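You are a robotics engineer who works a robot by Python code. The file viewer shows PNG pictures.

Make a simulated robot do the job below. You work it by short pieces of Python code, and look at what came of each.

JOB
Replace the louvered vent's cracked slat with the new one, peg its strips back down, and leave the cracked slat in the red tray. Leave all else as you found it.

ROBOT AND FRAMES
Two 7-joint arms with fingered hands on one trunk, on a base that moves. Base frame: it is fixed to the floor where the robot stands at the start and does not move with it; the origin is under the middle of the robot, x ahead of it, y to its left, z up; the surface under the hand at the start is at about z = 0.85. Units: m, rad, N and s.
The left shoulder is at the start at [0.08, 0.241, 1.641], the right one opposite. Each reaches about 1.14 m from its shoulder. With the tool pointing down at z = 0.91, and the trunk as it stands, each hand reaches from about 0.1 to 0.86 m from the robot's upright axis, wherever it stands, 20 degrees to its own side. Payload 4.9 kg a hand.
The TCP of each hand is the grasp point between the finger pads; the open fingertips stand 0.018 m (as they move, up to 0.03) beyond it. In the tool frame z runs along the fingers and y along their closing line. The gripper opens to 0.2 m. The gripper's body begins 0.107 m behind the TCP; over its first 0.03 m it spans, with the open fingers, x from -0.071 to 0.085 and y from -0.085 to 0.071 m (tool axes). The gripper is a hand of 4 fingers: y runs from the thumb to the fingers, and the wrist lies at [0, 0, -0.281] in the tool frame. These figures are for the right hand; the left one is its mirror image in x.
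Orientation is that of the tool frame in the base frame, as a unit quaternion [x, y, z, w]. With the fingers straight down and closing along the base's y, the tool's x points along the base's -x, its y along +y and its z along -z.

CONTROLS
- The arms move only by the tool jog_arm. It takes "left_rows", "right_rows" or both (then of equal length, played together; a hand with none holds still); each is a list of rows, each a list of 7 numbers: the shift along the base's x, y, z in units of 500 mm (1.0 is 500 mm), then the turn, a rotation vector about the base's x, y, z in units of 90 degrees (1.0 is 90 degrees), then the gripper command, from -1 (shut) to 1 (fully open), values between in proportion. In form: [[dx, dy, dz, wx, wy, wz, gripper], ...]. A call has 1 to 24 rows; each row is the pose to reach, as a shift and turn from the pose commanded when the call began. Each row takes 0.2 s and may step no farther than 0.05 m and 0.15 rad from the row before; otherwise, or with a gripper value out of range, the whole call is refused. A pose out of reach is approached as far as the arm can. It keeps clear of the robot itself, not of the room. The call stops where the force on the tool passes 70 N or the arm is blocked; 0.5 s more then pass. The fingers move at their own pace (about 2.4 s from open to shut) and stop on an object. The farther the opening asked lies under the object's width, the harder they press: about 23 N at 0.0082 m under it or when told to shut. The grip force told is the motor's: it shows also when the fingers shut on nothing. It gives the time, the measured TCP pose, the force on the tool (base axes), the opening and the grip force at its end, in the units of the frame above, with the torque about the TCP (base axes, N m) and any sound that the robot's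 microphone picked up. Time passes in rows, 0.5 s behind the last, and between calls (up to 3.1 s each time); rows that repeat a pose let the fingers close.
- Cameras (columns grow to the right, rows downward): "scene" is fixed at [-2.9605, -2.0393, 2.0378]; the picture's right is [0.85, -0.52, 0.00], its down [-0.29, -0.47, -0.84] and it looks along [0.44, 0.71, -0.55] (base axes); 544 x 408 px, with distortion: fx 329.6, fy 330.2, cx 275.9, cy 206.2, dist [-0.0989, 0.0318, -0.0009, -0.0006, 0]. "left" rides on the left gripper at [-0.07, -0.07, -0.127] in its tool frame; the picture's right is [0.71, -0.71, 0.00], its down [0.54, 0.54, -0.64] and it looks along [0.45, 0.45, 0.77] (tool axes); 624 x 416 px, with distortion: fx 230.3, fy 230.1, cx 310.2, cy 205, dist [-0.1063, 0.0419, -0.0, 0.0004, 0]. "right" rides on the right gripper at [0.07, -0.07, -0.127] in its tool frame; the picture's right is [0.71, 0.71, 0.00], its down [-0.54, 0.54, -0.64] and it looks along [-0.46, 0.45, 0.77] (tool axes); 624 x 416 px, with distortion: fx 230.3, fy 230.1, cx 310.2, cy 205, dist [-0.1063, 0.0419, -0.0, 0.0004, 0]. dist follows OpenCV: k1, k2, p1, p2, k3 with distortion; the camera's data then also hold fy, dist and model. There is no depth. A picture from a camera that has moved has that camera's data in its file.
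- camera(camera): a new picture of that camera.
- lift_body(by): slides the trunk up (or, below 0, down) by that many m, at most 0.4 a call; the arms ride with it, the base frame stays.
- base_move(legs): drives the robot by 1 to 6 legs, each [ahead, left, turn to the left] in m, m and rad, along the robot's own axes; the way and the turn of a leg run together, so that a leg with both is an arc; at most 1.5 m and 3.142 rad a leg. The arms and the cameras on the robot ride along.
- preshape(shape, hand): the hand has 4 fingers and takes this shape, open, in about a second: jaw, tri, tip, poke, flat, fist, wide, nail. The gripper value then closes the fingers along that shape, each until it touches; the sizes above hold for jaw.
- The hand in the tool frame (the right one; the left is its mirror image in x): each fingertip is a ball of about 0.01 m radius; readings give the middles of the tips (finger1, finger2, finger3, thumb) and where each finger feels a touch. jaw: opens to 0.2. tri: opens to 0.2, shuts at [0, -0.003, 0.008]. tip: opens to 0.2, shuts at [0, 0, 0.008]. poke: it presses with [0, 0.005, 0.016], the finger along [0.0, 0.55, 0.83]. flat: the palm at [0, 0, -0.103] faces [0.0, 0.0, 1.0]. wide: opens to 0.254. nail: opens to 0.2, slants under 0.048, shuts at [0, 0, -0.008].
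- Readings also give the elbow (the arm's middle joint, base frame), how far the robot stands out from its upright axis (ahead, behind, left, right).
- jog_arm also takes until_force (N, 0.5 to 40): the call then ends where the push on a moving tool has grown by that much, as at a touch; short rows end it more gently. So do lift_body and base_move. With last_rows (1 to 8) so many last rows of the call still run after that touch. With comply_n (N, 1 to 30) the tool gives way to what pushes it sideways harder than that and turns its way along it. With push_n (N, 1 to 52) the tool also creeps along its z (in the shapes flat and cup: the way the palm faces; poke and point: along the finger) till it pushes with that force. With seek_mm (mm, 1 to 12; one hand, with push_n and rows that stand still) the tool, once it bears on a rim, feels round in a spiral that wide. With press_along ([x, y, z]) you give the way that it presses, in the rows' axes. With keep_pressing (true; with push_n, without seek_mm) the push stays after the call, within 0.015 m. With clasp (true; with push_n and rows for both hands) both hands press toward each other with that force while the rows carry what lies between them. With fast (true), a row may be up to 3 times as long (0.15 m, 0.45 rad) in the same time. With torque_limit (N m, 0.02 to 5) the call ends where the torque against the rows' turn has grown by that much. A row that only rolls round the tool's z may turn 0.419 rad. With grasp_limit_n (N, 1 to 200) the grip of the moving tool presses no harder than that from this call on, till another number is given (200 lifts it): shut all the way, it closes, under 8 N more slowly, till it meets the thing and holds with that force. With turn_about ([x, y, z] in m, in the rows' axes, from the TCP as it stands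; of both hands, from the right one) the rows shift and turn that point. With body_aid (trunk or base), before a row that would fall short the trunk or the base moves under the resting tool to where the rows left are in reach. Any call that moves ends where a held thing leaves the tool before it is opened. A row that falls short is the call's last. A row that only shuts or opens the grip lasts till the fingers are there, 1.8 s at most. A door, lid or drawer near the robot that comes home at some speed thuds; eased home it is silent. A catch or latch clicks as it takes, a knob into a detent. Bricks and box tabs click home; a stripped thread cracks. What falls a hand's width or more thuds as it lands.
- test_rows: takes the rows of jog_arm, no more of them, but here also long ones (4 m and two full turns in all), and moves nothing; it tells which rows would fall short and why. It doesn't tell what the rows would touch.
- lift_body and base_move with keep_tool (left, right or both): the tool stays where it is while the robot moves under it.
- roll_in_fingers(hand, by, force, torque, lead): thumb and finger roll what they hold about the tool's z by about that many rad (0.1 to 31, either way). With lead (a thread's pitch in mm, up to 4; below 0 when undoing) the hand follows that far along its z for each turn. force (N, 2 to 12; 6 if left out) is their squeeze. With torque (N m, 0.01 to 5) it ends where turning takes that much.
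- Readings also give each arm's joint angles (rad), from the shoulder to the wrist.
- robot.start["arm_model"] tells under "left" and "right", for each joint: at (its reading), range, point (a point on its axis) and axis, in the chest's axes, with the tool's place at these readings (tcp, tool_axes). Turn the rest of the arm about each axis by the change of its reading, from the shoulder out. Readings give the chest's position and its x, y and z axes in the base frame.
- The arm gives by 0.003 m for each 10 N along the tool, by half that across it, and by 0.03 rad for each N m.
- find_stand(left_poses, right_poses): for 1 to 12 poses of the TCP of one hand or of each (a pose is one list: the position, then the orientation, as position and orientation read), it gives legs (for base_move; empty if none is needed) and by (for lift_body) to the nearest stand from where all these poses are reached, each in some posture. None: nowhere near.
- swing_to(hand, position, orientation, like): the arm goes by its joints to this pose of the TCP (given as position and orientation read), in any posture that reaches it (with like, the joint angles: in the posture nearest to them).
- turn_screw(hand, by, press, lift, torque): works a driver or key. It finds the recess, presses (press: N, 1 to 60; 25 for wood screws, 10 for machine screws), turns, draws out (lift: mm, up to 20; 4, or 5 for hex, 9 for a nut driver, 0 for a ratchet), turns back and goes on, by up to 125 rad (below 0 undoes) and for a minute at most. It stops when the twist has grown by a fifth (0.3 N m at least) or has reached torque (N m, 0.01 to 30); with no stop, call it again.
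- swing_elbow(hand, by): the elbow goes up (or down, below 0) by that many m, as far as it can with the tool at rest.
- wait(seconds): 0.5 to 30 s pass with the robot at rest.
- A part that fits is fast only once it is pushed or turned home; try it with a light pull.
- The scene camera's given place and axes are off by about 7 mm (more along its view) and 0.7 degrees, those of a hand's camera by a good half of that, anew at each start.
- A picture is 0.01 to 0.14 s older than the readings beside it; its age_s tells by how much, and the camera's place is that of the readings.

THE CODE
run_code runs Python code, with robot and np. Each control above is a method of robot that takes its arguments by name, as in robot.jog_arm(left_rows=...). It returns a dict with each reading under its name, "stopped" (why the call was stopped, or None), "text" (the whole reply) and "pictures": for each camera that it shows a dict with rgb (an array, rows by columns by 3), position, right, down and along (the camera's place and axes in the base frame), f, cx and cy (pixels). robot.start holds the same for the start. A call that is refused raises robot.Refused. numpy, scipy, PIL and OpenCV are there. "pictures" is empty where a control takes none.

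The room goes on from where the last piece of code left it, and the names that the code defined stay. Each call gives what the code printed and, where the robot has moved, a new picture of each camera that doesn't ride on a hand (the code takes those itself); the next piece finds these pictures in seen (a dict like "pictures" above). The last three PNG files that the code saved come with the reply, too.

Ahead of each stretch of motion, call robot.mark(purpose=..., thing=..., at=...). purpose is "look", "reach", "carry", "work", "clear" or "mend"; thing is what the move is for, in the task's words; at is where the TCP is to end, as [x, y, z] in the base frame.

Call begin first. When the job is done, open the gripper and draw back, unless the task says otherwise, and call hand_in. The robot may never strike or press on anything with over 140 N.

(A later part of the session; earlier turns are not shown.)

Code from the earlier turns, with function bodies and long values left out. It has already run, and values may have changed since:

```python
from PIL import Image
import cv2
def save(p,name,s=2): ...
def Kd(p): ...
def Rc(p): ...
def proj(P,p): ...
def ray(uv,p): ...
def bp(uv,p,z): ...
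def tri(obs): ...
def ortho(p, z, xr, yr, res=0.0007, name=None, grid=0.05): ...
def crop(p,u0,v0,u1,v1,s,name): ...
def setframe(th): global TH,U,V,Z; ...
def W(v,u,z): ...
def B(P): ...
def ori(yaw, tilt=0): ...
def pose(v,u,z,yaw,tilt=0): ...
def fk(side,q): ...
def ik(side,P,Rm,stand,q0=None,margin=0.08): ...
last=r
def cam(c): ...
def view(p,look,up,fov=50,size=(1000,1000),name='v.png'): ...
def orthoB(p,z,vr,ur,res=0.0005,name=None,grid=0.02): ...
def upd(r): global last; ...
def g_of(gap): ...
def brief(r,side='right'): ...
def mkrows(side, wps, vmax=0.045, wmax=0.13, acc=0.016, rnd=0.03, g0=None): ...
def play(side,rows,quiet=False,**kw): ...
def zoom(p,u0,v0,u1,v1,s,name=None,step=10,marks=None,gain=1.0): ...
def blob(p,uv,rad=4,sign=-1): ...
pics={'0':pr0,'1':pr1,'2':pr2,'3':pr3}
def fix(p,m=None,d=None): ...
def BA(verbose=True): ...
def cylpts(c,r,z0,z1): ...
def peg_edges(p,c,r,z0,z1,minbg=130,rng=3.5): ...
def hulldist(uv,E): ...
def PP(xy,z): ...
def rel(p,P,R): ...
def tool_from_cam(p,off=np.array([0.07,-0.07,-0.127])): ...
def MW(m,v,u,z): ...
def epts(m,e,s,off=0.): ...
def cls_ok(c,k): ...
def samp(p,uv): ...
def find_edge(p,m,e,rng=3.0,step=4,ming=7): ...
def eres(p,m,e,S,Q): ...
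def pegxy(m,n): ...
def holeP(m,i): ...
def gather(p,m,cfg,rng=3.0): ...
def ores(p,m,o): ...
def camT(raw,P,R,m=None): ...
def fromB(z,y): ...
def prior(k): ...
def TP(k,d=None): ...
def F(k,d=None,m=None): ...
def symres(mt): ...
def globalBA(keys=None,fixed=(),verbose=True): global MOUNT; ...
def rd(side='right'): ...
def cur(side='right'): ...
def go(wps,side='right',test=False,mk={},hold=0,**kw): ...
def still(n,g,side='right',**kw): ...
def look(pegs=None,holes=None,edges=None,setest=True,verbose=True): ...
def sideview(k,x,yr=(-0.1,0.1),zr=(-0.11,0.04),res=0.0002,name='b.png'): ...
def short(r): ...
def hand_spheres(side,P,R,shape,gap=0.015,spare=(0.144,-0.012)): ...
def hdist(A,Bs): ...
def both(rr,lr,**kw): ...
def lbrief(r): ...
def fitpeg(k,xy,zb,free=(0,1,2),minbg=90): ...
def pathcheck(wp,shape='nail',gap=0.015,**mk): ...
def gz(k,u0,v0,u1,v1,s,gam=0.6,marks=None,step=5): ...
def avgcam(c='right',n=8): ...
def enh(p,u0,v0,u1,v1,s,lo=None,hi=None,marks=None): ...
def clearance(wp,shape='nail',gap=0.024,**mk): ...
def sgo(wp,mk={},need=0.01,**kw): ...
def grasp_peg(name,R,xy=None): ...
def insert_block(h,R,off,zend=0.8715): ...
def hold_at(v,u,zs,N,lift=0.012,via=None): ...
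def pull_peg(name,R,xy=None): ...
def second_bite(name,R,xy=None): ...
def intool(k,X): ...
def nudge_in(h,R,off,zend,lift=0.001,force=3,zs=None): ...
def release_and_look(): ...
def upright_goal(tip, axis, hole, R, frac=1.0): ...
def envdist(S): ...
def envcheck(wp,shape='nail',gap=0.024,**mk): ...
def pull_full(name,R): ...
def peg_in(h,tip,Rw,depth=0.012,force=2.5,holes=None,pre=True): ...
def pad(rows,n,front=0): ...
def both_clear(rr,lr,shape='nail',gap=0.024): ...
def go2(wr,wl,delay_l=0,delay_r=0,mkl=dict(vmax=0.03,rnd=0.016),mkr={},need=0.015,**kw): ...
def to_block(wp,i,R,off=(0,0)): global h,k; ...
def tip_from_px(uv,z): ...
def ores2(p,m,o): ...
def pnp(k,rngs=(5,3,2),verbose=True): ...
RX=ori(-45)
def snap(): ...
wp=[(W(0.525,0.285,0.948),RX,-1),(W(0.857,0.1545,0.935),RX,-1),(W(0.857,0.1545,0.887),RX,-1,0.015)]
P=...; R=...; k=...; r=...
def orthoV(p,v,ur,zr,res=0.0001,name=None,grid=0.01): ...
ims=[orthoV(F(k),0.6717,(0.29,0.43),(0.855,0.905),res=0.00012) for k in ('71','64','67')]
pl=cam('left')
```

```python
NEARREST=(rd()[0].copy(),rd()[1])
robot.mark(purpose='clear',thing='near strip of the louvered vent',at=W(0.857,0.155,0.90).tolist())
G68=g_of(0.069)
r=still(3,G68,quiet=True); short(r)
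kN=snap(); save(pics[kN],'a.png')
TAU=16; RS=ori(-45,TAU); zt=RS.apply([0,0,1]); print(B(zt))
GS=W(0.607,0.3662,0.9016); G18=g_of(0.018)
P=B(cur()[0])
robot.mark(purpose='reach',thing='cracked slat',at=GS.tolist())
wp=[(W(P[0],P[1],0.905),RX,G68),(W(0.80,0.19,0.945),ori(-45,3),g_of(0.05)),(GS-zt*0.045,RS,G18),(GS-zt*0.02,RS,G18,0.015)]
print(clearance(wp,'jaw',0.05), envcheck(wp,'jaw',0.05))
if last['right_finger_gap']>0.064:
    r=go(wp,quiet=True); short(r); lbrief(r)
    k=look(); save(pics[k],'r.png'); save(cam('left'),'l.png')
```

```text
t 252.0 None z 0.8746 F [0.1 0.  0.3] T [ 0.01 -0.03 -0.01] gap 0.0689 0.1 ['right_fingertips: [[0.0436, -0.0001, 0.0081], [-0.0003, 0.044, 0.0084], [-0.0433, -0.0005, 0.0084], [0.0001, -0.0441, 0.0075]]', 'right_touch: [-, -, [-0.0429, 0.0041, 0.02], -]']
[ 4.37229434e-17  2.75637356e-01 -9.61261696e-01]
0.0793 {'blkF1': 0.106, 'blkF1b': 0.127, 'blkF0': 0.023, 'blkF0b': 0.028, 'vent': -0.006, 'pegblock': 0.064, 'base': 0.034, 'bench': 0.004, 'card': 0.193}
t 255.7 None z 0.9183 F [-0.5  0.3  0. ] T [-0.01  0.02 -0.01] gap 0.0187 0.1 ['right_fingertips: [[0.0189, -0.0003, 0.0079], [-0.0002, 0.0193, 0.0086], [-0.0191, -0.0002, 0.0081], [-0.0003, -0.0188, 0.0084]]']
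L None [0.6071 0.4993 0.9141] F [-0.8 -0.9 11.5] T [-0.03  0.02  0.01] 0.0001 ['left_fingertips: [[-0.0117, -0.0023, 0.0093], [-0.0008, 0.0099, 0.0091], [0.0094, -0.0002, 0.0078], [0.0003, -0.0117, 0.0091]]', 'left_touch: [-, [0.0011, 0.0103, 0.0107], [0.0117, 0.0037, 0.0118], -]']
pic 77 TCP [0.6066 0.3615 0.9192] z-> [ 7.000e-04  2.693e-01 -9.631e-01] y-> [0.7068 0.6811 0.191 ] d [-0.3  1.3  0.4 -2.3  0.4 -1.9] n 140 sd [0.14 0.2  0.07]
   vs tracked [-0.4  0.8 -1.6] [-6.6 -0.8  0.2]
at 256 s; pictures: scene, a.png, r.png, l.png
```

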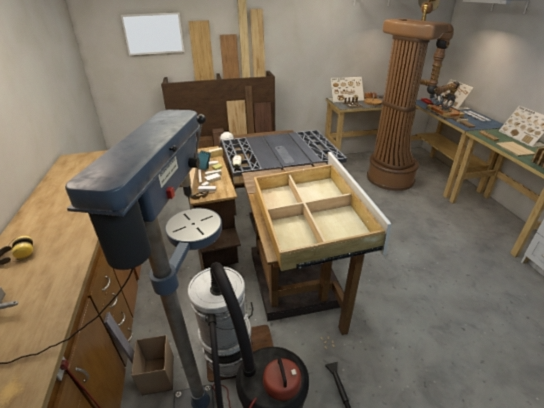

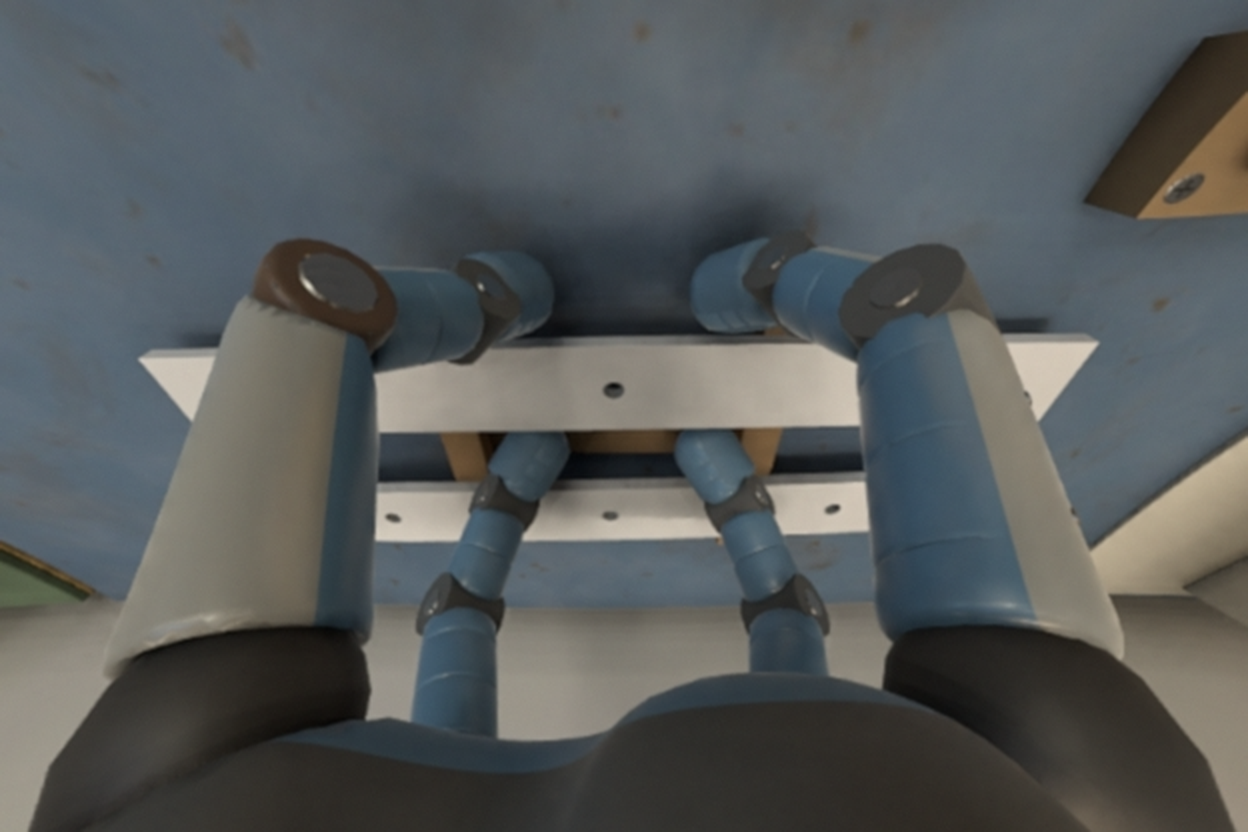

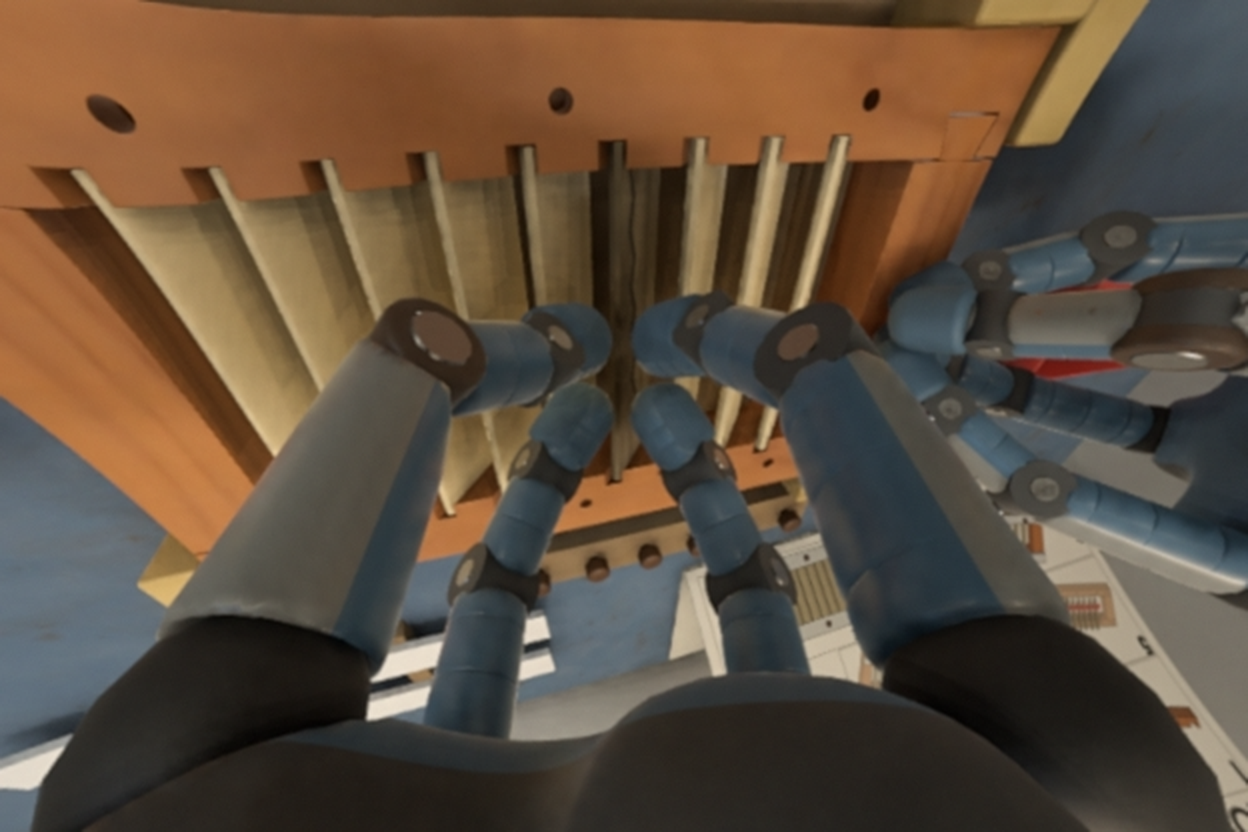

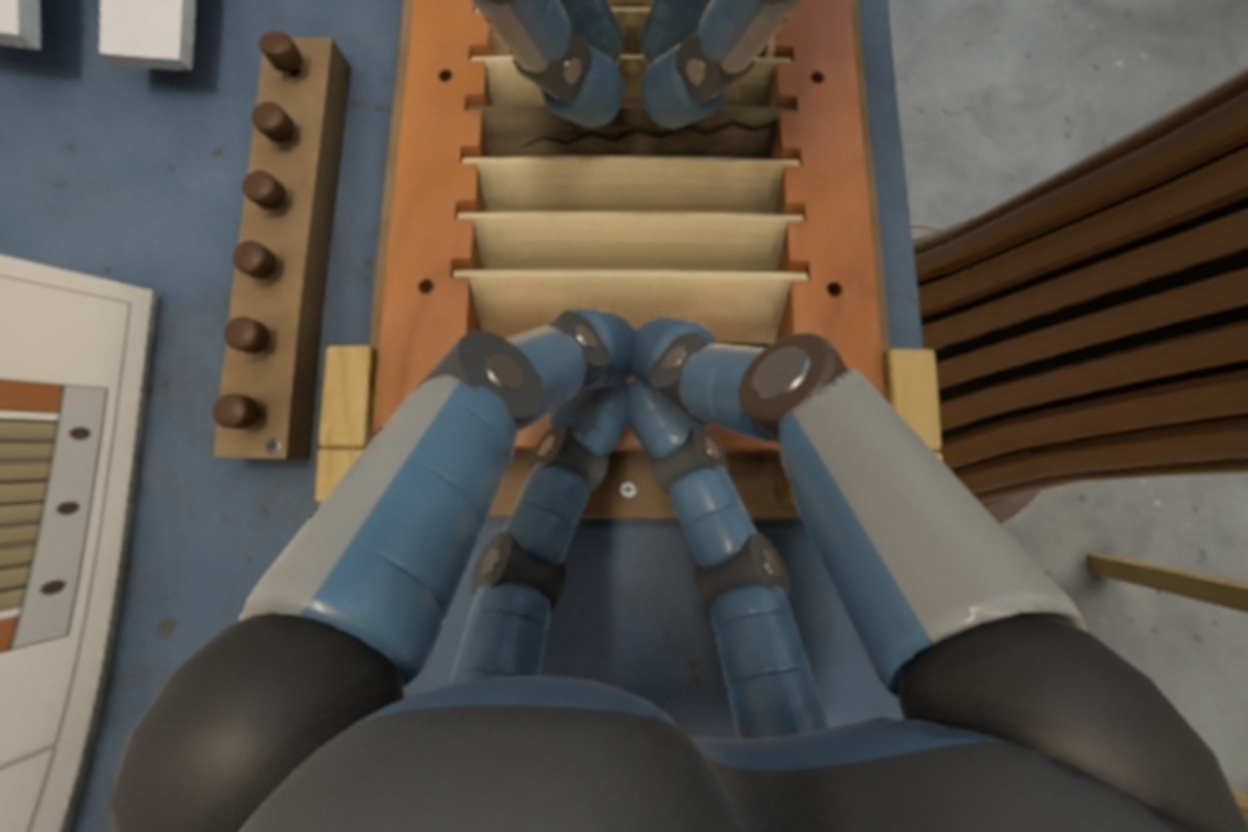

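```python
p=avgcam('right',6) if 'avgcam' in globals() else None
a=orthoB(F('77'),0.895,(0.515,0.565),(0.28,0.43),res=0.00012,grid=0.005)
b=orthoB(F('77'),0.895,(0.655,0.70),(0.28,0.43),res=0.00012,grid=0.005)
Image.fromarray(np.vstack([b,a])).save('a.png')
zoom(pics['77'],230,30,380,150,8,name='b.png',gain=1.4);
```

```text
at 256 s; pictures: a.png, b.png
```

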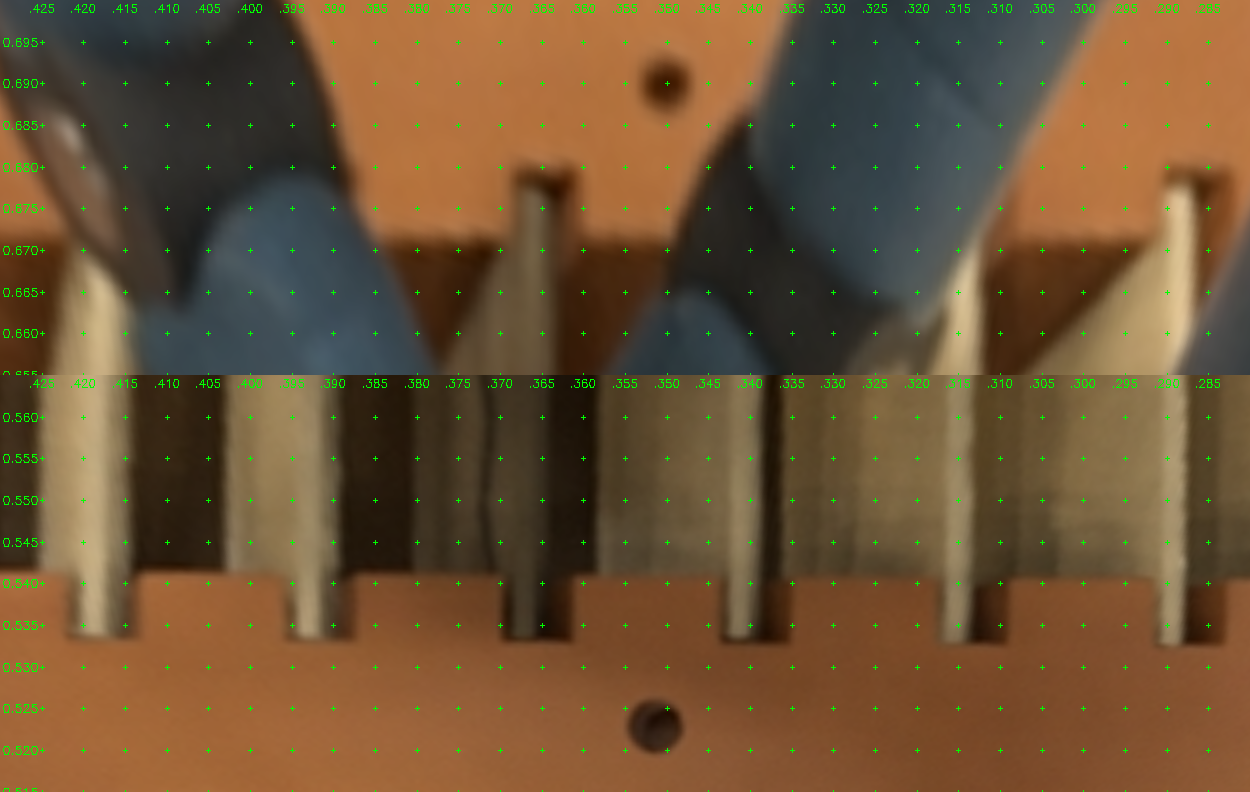

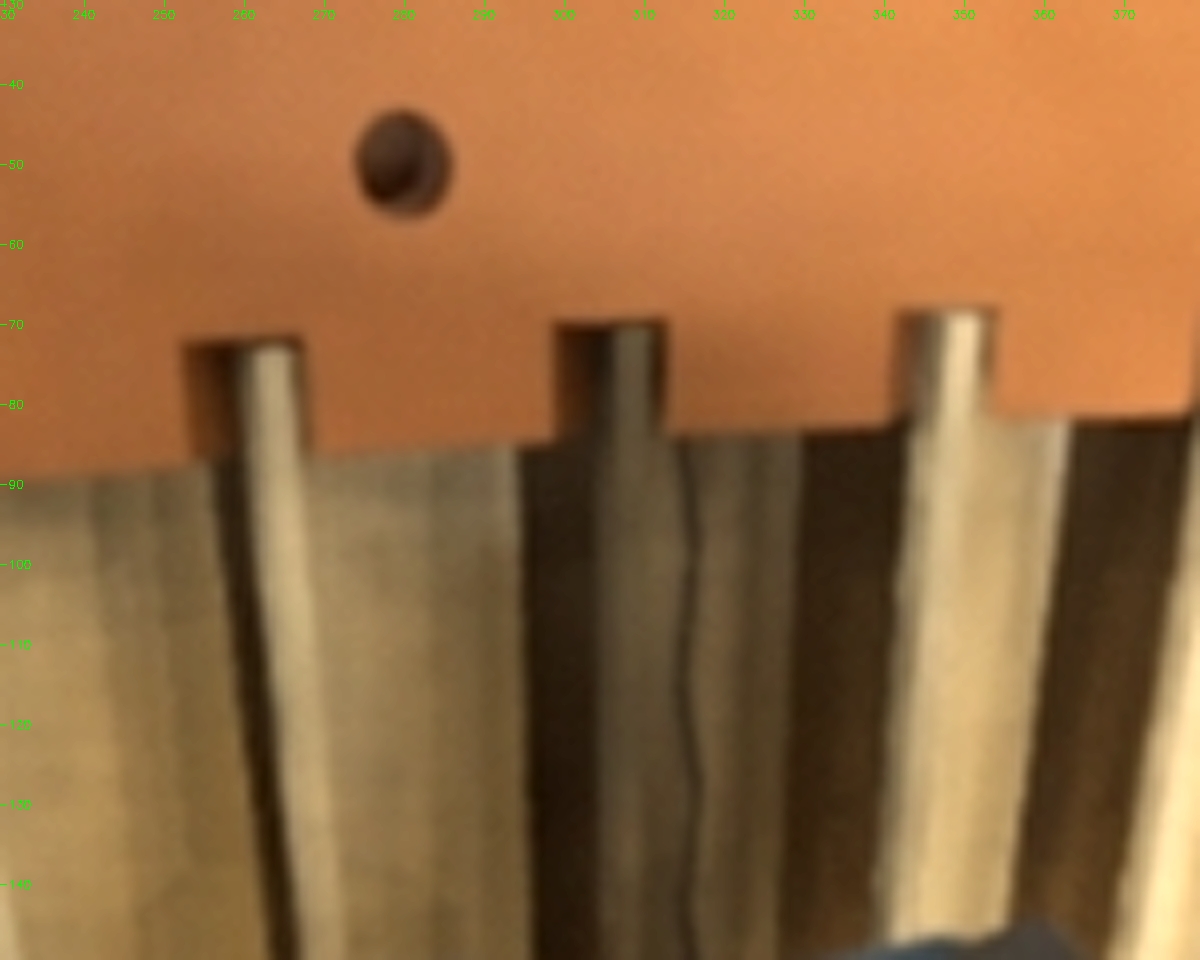

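```python
GS=W(0.6063,0.3665,0.9016)
r=go([(GS+zt*0.004,RS,G18,0.004)],quiet=True,until_force=10); short(r)
k=look(); save(pics[k],'r.png'); pl=cam('left'); zoom(pl,200,0,420,130,5,name='l.png');
def tips(k=None):
    P,R=TP(k) if k else rd()
    T=np.array(last['right_fingertips']); print('tips B',(B(P+R.apply(T))).round(4).tolist())
tips(k)
```

```text
t 257.7 stopped in row 6 (right hand): the force on the tool changed by as much as was asked; the commanded pose now lies on the row's line, as far along as the tool got z 0.9055 F [1.  1.9 4.4] T [-0.05 -0.04 -0.02] gap 0.0186 0.1 ['right_fingertips: [[0.0189, -0.0003, 0.0079], [-0.0002, 0.0193, 0.0086], [-0.0175, -0.0007, 0.007], [-0.0005, -0.0179, 0.0077]]', 'right_touch: [-, -, [-0.0263, -0.0019, 0.0085], [-0.0032, -0.023, 0.0117]]']
pic 78 TCP [0.6079 0.3675 0.9054] z-> [ 0.0029  0.2761 -0.9611] y-> [0.7062 0.68   0.1975] d [ 0.1  1.3  0.  -2.9  0.1 -1.4] n 138 sd [0.12 0.18 0.06]
   vs tracked [ 0.9  0.7 -0.1] [-2.  -0.4 -2. ]
tips B [[0.5943, 0.3823, 0.9014], [0.6217, 0.3829, 0.9009], [0.6198, 0.3571, 0.8952], [0.5956, 0.3571, 0.8944]]
at 258 s; pictures: scene, r.png, l.png
```

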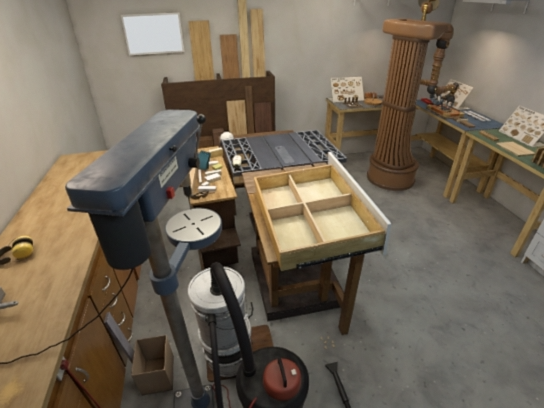

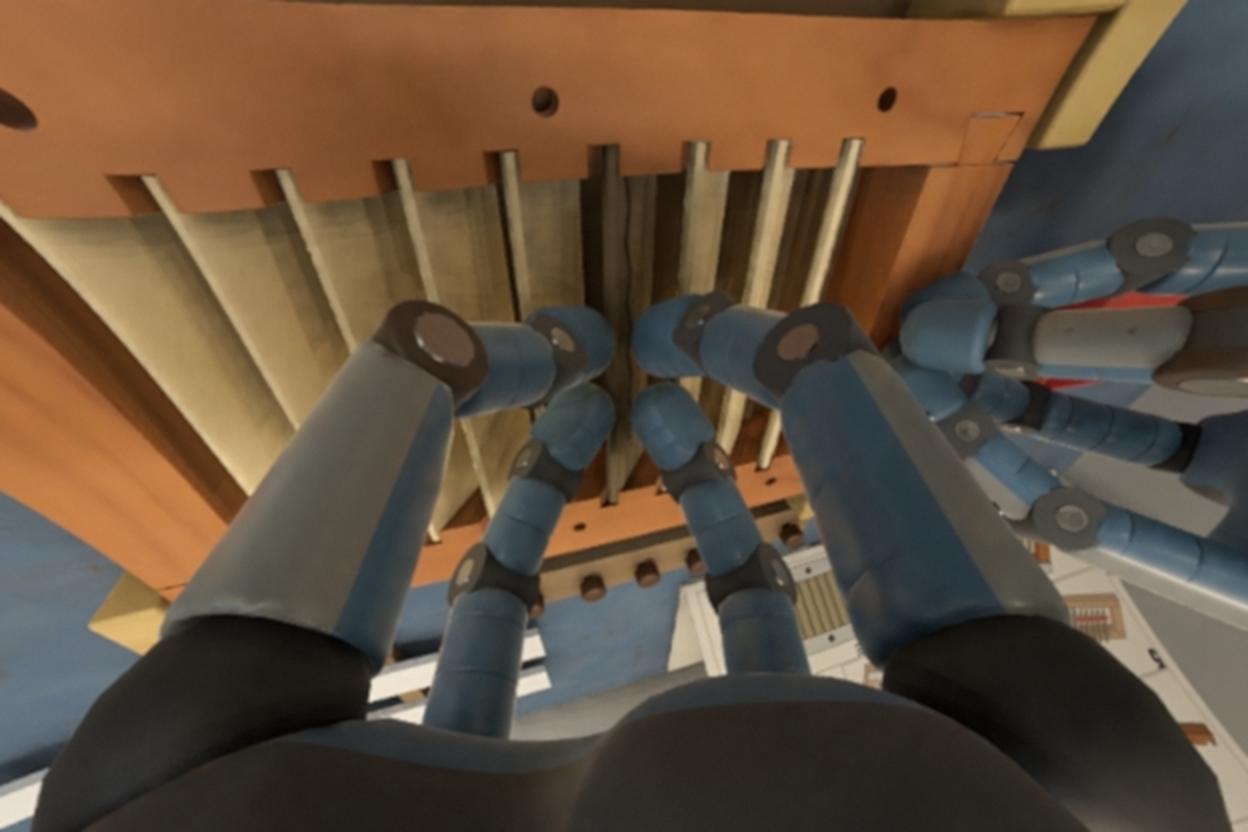

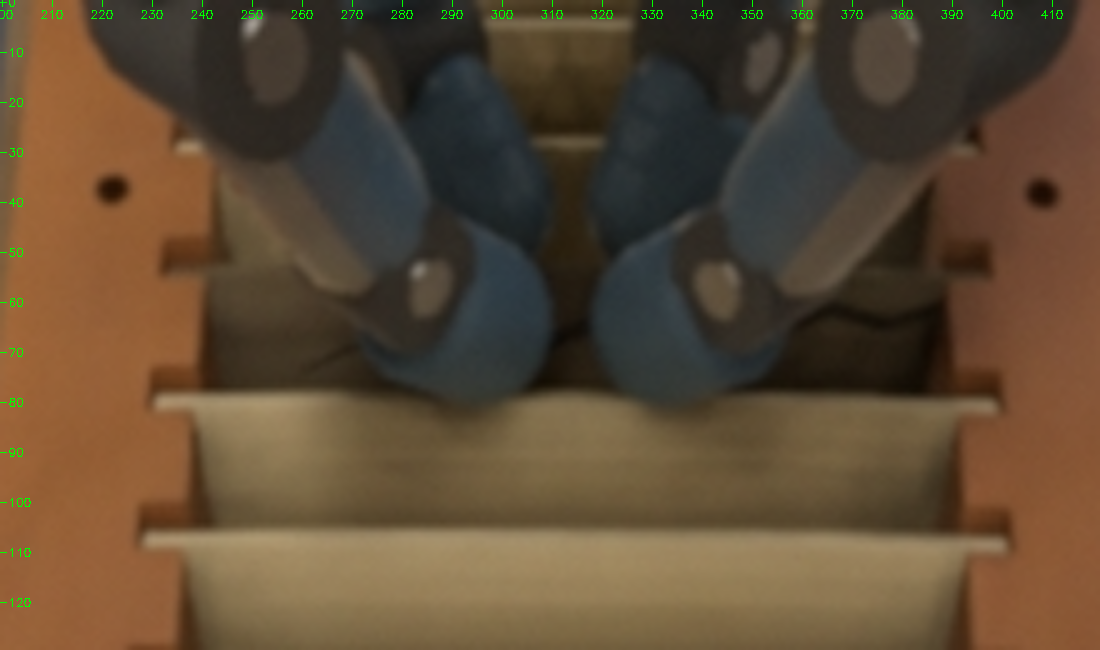

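```python
robot.mark(purpose='work',thing='cracked slat',at=GS.tolist())
r=still(3,G18,quiet=True,push_n=11); short(r); tips()
r=still(3,-1,quiet=True,push_n=11,grasp_limit_n=8); short(r)
k=look(); save(pics[k],'r.png'); pl=cam('left'); zoom(pl,200,0,420,130,5,name='l.png'); tips(k)
```

```text
t 258.8 None z 0.9051 F [0.3 1.  9.5] T [-0.14 -0.06 -0.03] gap 0.018 0.0 ['right_fingertips: [[0.0189, -0.0003, 0.0079], [-0.0002, 0.0193, 0.0086], [-0.0175, -0.0002, 0.0075], [-0.0005, -0.0179, 0.0077]]', 'right_touch: [-, -, [-0.0245, -0.0022, 0.0073], [-0.0032, -0.0236, 0.0114]]']
tips B [[0.5933, 0.3817, 0.9011], [0.6206, 0.3823, 0.9007], [0.6191, 0.357, 0.8945], [0.5946, 0.3566, 0.894]]
t 259.9 None z 0.9032 F [ 0.2 -0.4 10.5] T [-0.03 -0.09 -0.02] gap 0.0121 4.8 ['right_fingertips: [[0.0117, 0.0004, 0.009], [0.0002, 0.0107, 0.0076], [-0.0158, 0.0002, 0.0071], [-0.0005, -0.0169, 0.0067]]', 'right_touch: [-, -, [-0.0193, 0.0009, 0.0096], [0.0038, -0.013, 0.0114]]']
pic 79 TCP [0.6077 0.3673 0.9041] z-> [ 0.0057  0.2762 -0.9611] y-> [0.706  0.6795 0.1994] d [ 0.6  0.9  0.5 -2.6  1.  -3.1] n 134 sd [0.13 0.18 0.06]
   vs tracked [1.2 1.1 0.9] [-3.1  1.5 -3.7]
tips B [[0.5998, 0.378, 0.8977], [0.6152, 0.3768, 0.8989], [0.6191, 0.3586, 0.8943], [0.5962, 0.3573, 0.8942]]
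at 260 s; pictures: scene, r.png, l.png
```

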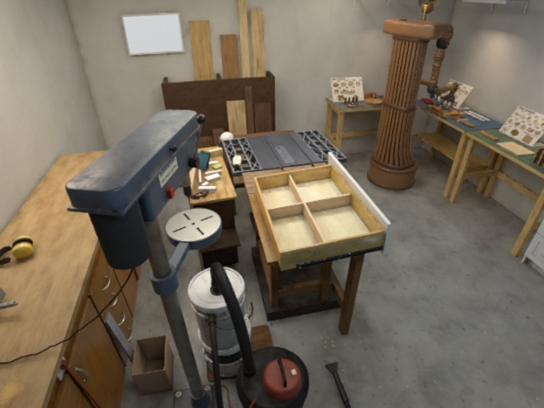

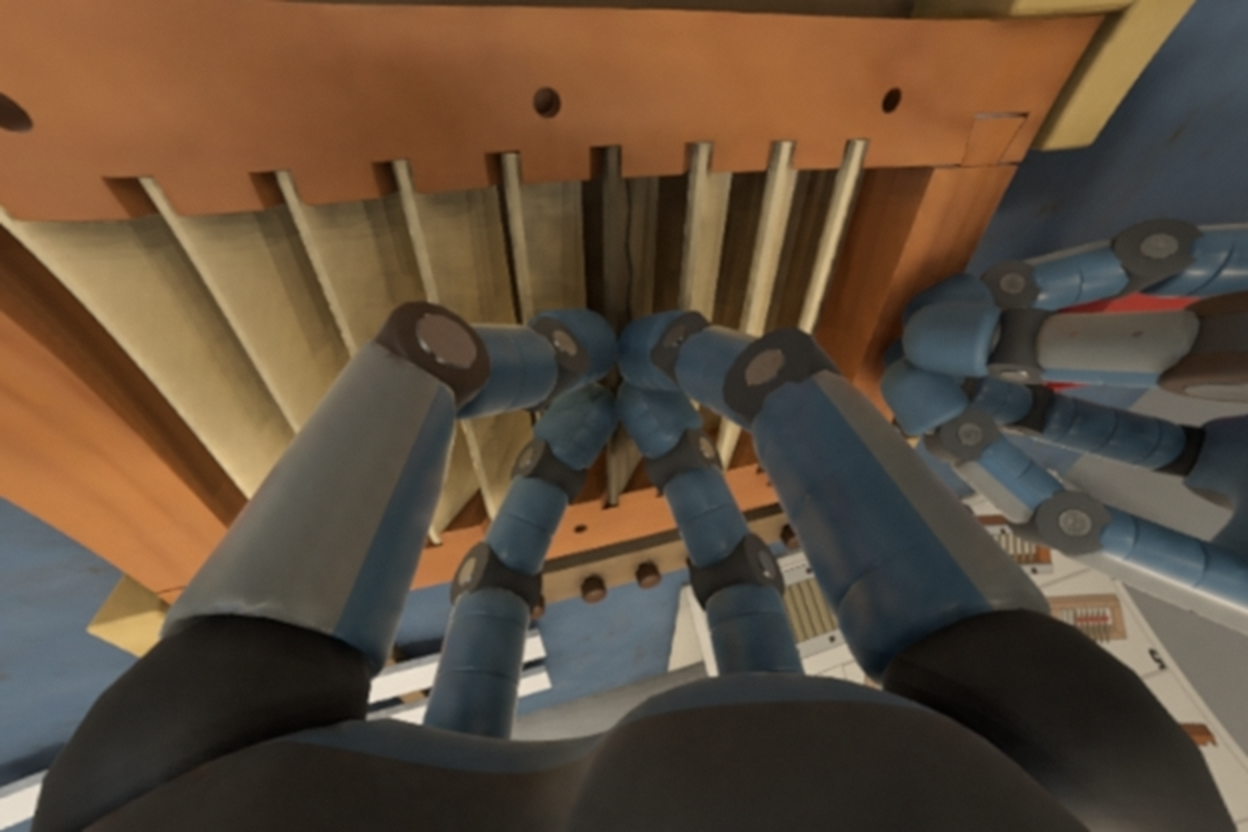

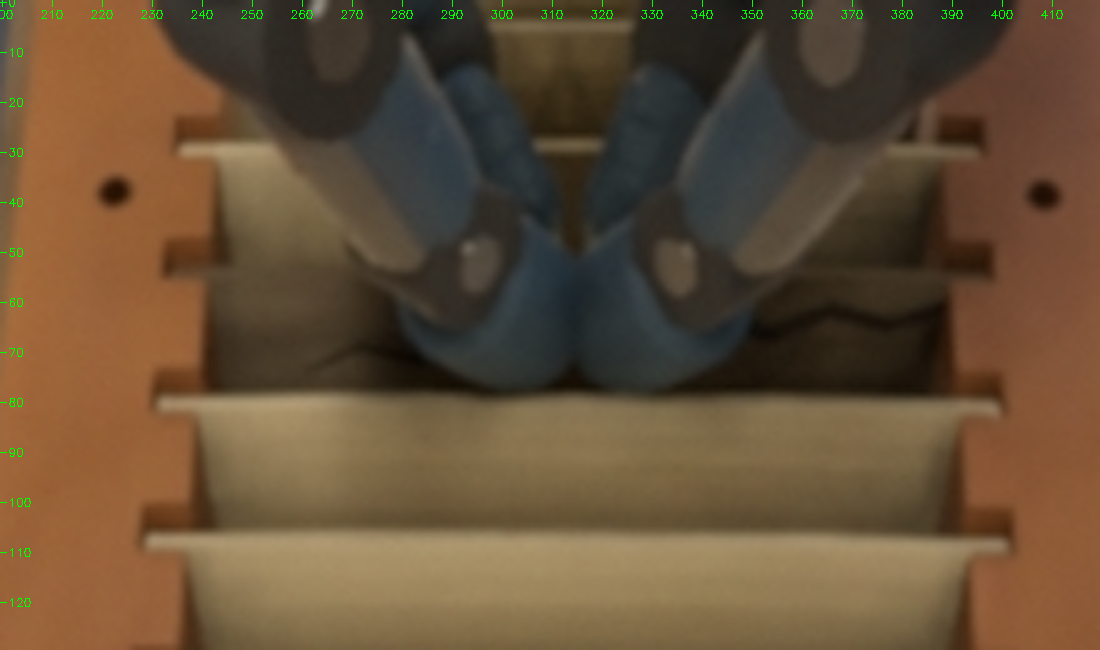

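```python
AL=np.radians(42); dS=U*np.sin(AL)-Z*np.cos(AL); nS=U*np.cos(AL)+Z*np.sin(AL)
lat=np.cross(zt,V); lat*=np.sign(lat@U); print(B(lat))
d1=-lat*0.0025
r=play('right',[np.r_[d1*0.5/0.5,0,0,0,-1],np.r_[d1/0.5,0,0,0,-1],np.r_[d1/0.5,0,0,0,-1]],quiet=True,grasp_limit_n=8); short(r)
k=look(); save(pics[k],'r.png'); tips(k)
```

```text
[-8.90647284e-18  9.61261696e-01  2.75637356e-01]
t 261.0 None z 0.9032 F [ 1.8  3.2 10.5] T [ 0.16 -0.05 -0.05] gap 0.0114 4.5 ['right_fingertips: [[0.0124, 0.0006, 0.009], [0.0003, 0.0122, 0.0096], [-0.0129, -0.001, 0.0061], [-0.0001, -0.0155, 0.0056]]', 'right_touch: [[0.0088, -0.0016, 0.0163], [-0.0022, 0.0095, 0.0156], [-0.0088, 0.0032, 0.0107], [0.003, -0.0117, 0.0116]]']
pic 80 TCP [0.6077 0.3661 0.9038] z-> [ 0.0067  0.2834 -0.959 ] y-> [0.7054 0.6784 0.2054] d [ 0.6  0.2  0.3 -3.2  0.6 -2.1] n 136 sd [0.12 0.19 0.06]
   vs tracked [-0.1 -1.2 -0.3] [ 7.5 -1.2  0.6]
tips B [[0.5993, 0.3775, 0.8977], [0.6161, 0.3773, 0.8971], [0.6161, 0.3584, 0.8952], [0.5968, 0.3571, 0.8952]]
at 261 s; pictures: scene, r.png
```

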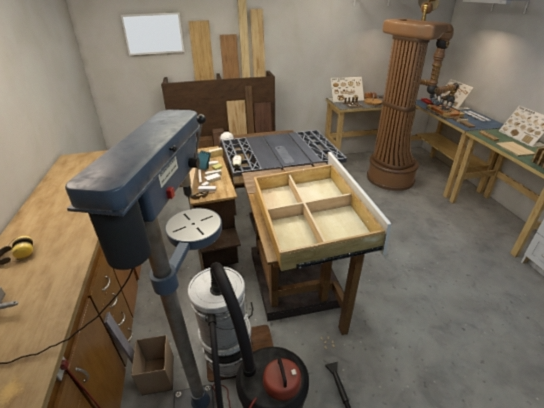

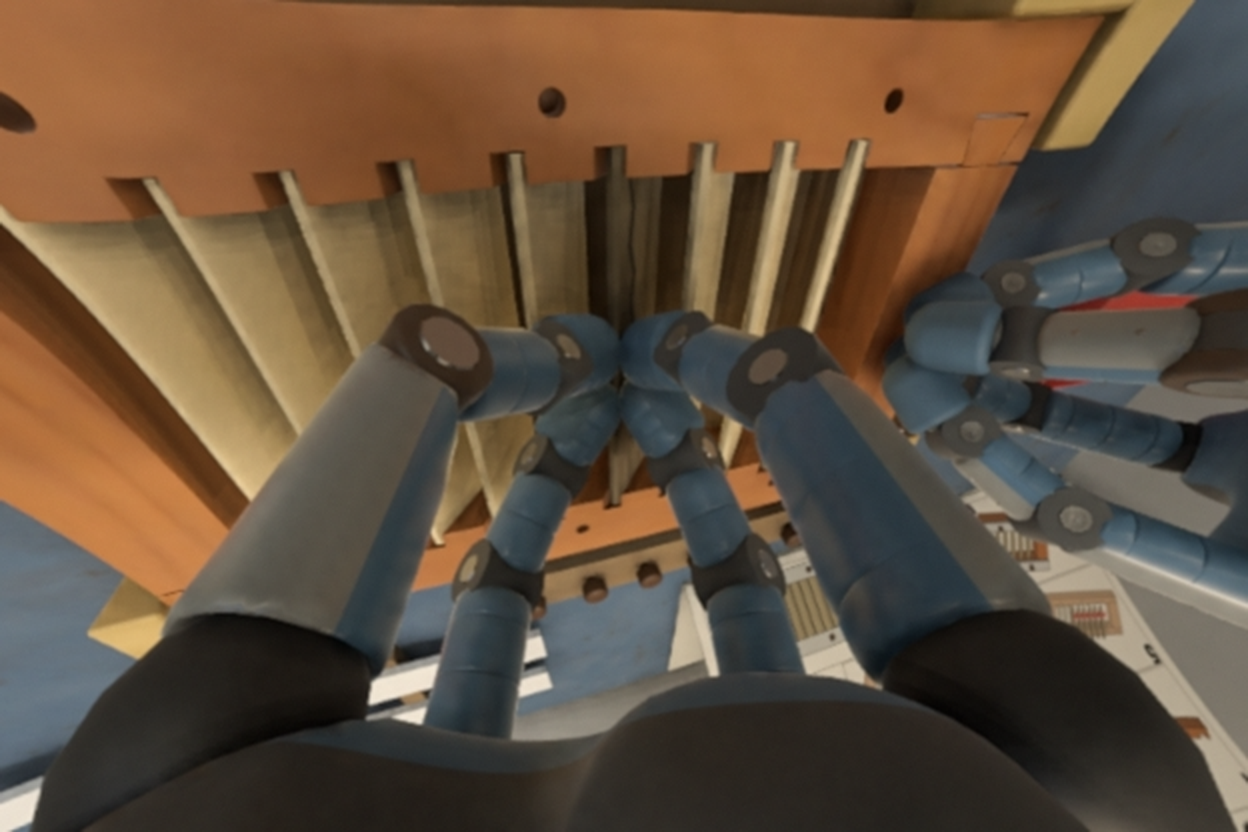

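```python
def rowsd(ds,g=-1,rv=None):
    return [np.r_[np.array(d)/0.5,(np.zeros(3) if rv is None else np.array(rv[i]))/(np.pi/2),g if np.isscalar(g) else g[i]] for i,d in enumerate(ds)]
ts=[0.1,0.25,0.45,0.65,0.85,1.0]
r=play('right',rowsd([-dS*0.014*t+nS*0.0012*min(1,3*t) for t in ts]),quiet=True); short(r)
k=look(); save(pics[k],'r.png'); tips(k); pl=cam('left'); zoom(pl,200,0,420,130,5,name='l.png');
```

```text
t 262.6 stopped in row 6 (right hand): the held thing left the tool; the commanded pose is now the measured one z 0.9101 F [-1.4  3.   1.5] T [ 0.05  0.03 -0.04] gap 0.0114 8.4 ['right_fingertips: [[0.0101, 0.0, 0.0078], [0.0001, 0.0108, 0.0072], [-0.0136, -0.0016, 0.0067], [-0.0004, -0.0131, 0.005]]', 'right_touch: [-, -, [-0.0093, 0.001, 0.0137], -]']
pic 81 TCP [0.6065 0.3629 0.9094] z-> [ 0.003   0.2848 -0.9586] y-> [0.7065 0.6778 0.2036] d [ 0.1  1.3 -0.8 -3.4  0.8 -1. ] n 140 sd [0.13 0.19 0.06]
   vs tracked [-1.1 -3.2  5.6] [ 1.4  4.  -0.4]
tips B [[0.5994, 0.3719, 0.9039], [0.6141, 0.3723, 0.9047], [0.615, 0.3545, 0.8999], [0.5976, 0.3551, 0.9018]]
at 264 s; pictures: scene, r.png, l.png
```

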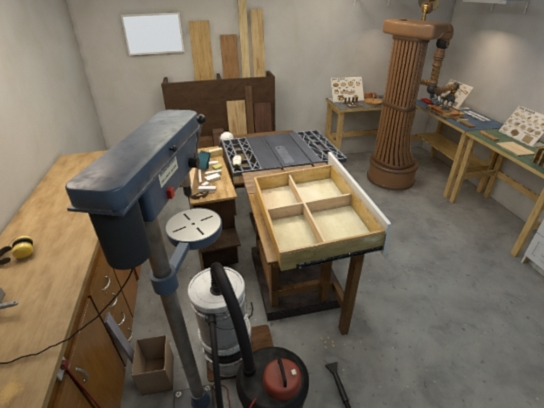

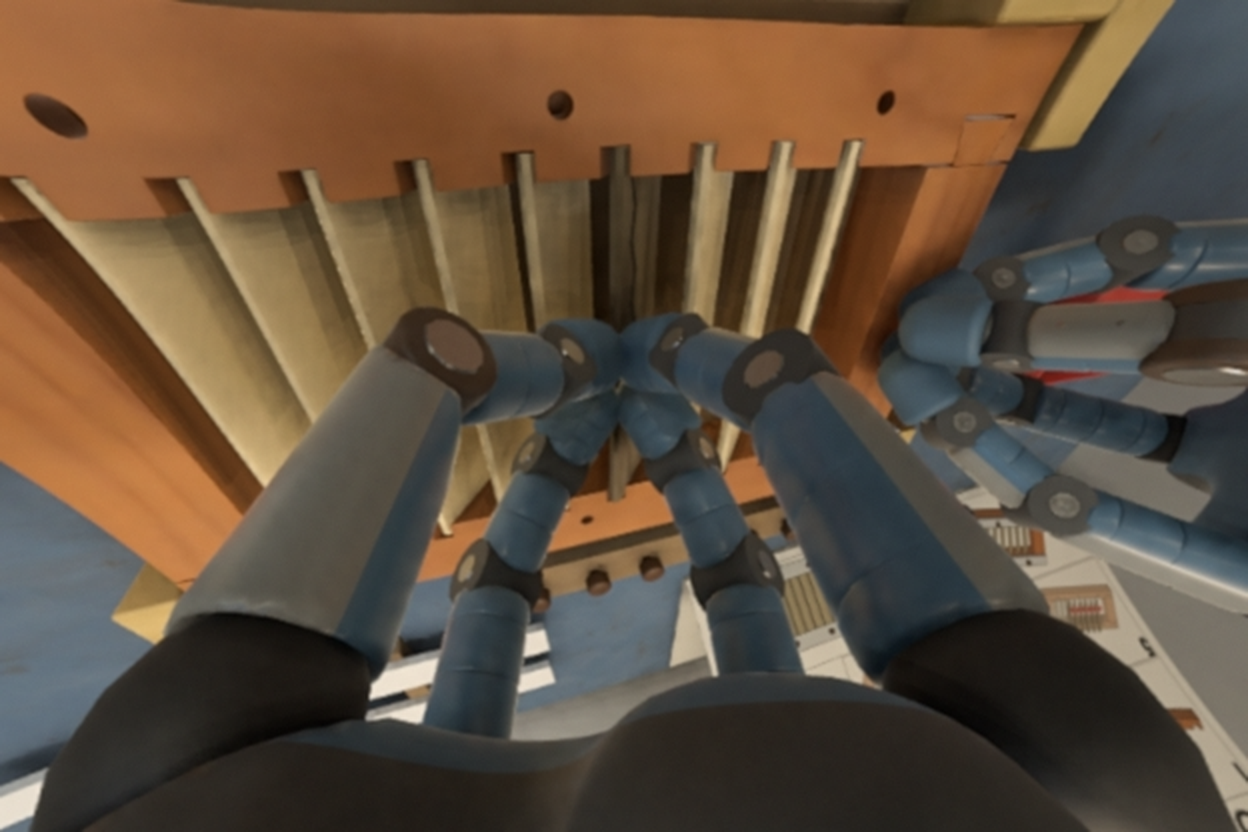

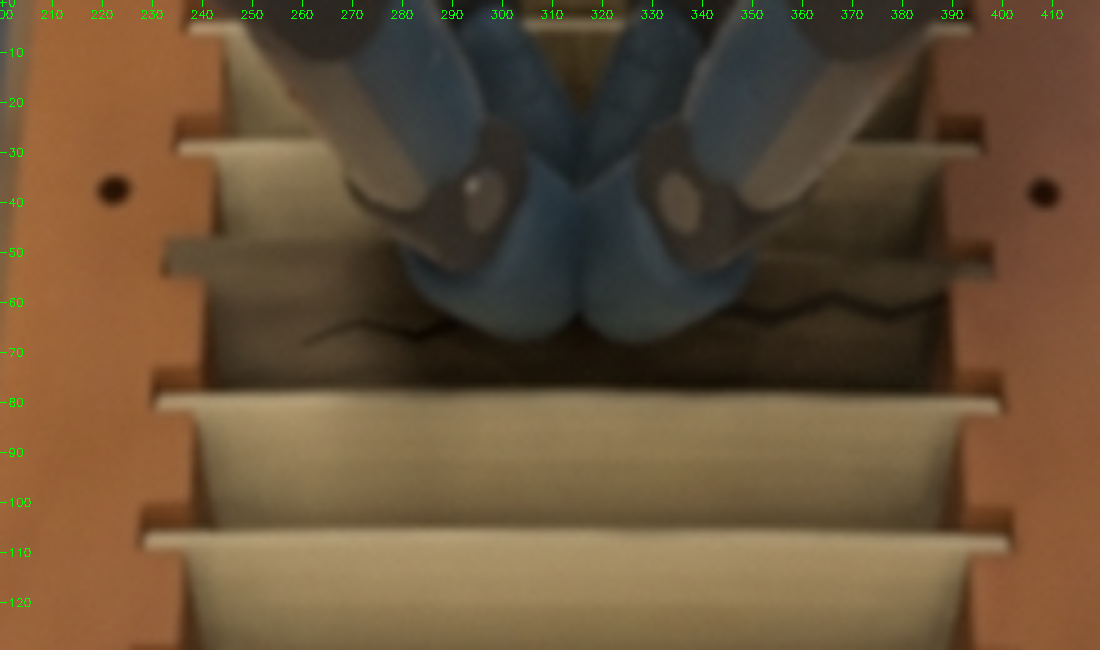

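```python
robot.mark(purpose='mend',thing='cracked slat',at=cur()[0].tolist())
r=play('right',rowsd([Z*0.001,Z*0.002,Z*0.002],g=G18),quiet=True); short(r)
k=look(); save(pics[k],'r.png'); tips(k); pl=cam('left'); zoom(pl,200,0,420,130,5,name='l.png');
```

```text
t 265.6 None z 0.9112 F [ 0.6 -0.3  3.4] T [-0.03  0.01 -0.01] gap 0.0171 0.0 ['right_fingertips: [[0.0175, 0.0004, 0.0076], [0.0005, 0.0181, 0.0077], [-0.0184, 0.0005, 0.0078], [0.0001, -0.0178, 0.0082]]', 'right_touch: [-, -, [-0.0245, -0.0057, 0.0133], [-0.0059, -0.0263, 0.0114]]']
pic 82 TCP [0.6072 0.3621 0.9109] z-> [ 0.0031  0.2827 -0.9592] y-> [0.7058 0.6789 0.2024] d [ 0.5  2.1 -0.7 -1.8 -0.  -2.8] n 141 sd [0.13 0.2  0.06]
   vs tracked [ 0.7 -0.8  1.5] [-2.2 -0.4  0.9]
tips B [[0.5952, 0.3764, 0.9071], [0.6197, 0.3769, 0.9072], [0.6207, 0.3522, 0.8999], [0.5946, 0.3524, 0.8994]]
at 266 s; pictures: scene, r.png, l.png
```

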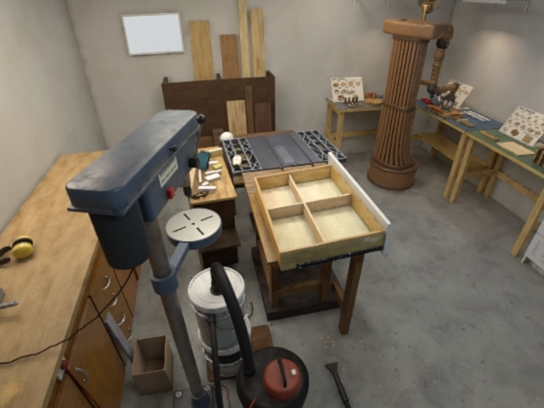

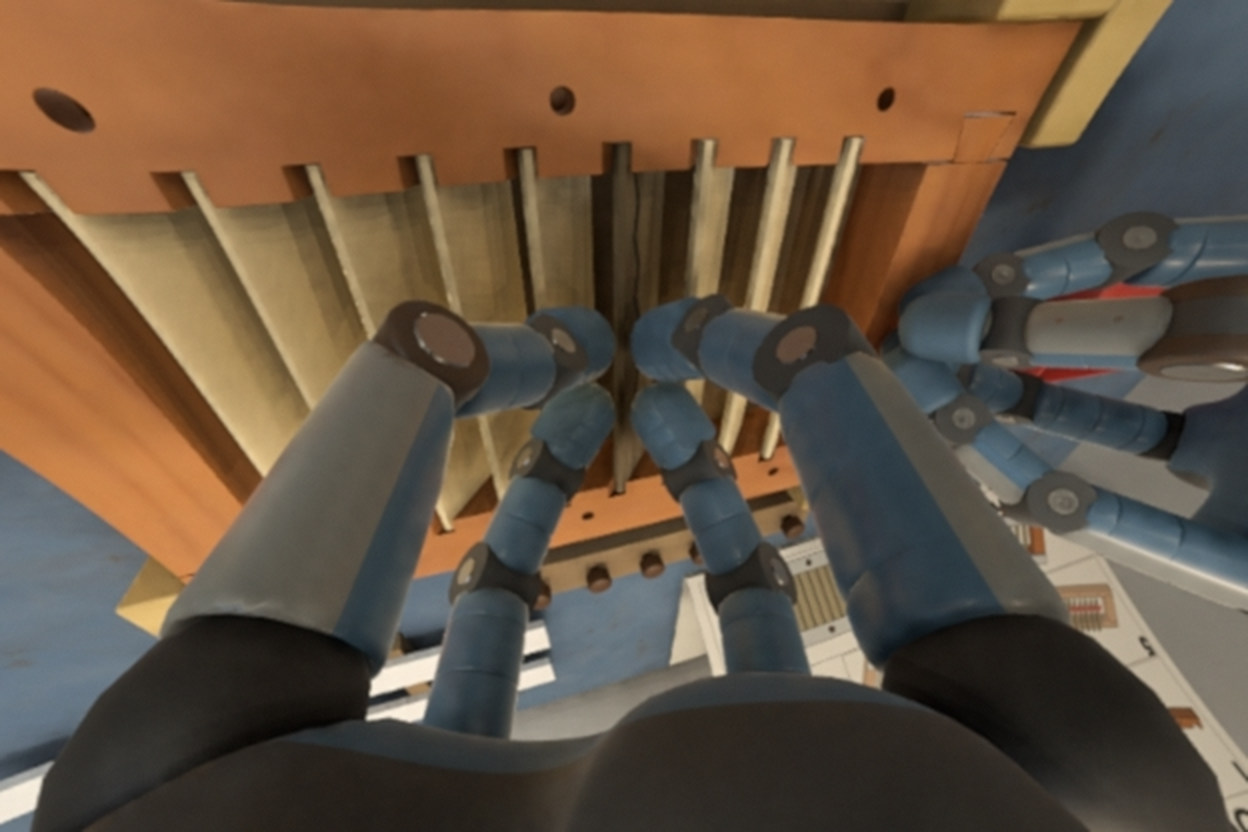

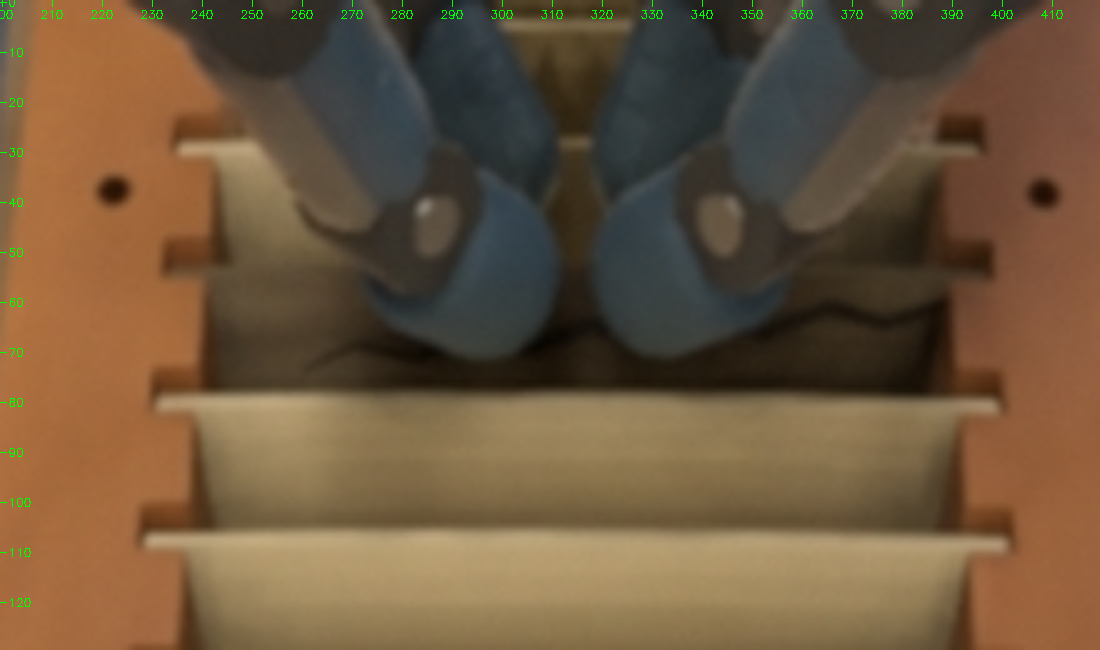

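```python
def slatpose(c2,tau,gap,v=0.6063,yaw=-45):
    R=ori(yaw,tau); z=R.apply([0,0,1]); la=np.cross(z,V); la*=np.sign(la@U)
    return W(v,c2[0],c2[1])-la*(gap/2+0.01)*0.7071-z*0.008, R, g_of(gap)
n2=np.array([np.cos(AL),np.sin(AL)]); d2=np.array([np.sin(AL),-np.cos(AL)]); Bc=np.array([0.3685,0.8943])
c20=Bc+0.009*n2+0.007*d2; print(c20)
robot.mark(purpose='mend',thing='cracked slat',at=slatpose(c20,-2,0.012)[0].tolist())
wp=[slatpose(c20+np.array([-0.0005,0.009]),3,0.012),slatpose(c20+np.array([0,0.0005]),-2,0.012)+(0.005,)]
print(clearance(wp,'jaw',0.015))
r=go(wp,mk=dict(rnd=0.006,wmax=0.1),quiet=True); short(r)
k=look(); save(pics[k],'r.png'); tips(k); pl=cam('left'); zoom(pl,200,0,420,130,5,name='l.png');
```

```text
[0.37987222 0.89512016]
0.0595
t 267.1 stopped in row 5 (right hand): the held thing left the tool; the commanded pose is now the measured one z 0.9111 F [-1.2  0.1 -0.1] T [ 0.05 -0.05 -0.01] gap 0.0151 7.1 ['right_fingertips: [[0.0121, 0.0006, 0.0059], [-0.0002, 0.0124, 0.005], [-0.0107, 0.0004, 0.0062], [0.0001, -0.0136, 0.0068]]']
pic 83 TCP [0.6055 0.3639 0.911 ] z-> [ 0.0061  0.1191 -0.9929] y-> [0.7061 0.7026 0.0886] d [ 0.2  0.2 -0.3 -2.5 -0.6 -1.6] n 144 sd [0.14 0.2  0.07]
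   vs tracked [ 0.1 -0.2 -0.1] [-1.1 -2.4 -1.4]
tips B [[0.5974, 0.3735, 0.9061], [0.6144, 0.3731, 0.9071], [0.6134, 0.3574, 0.904], [0.5958, 0.3552, 0.903]]
at 267 s; pictures: scene, r.png, l.png
```

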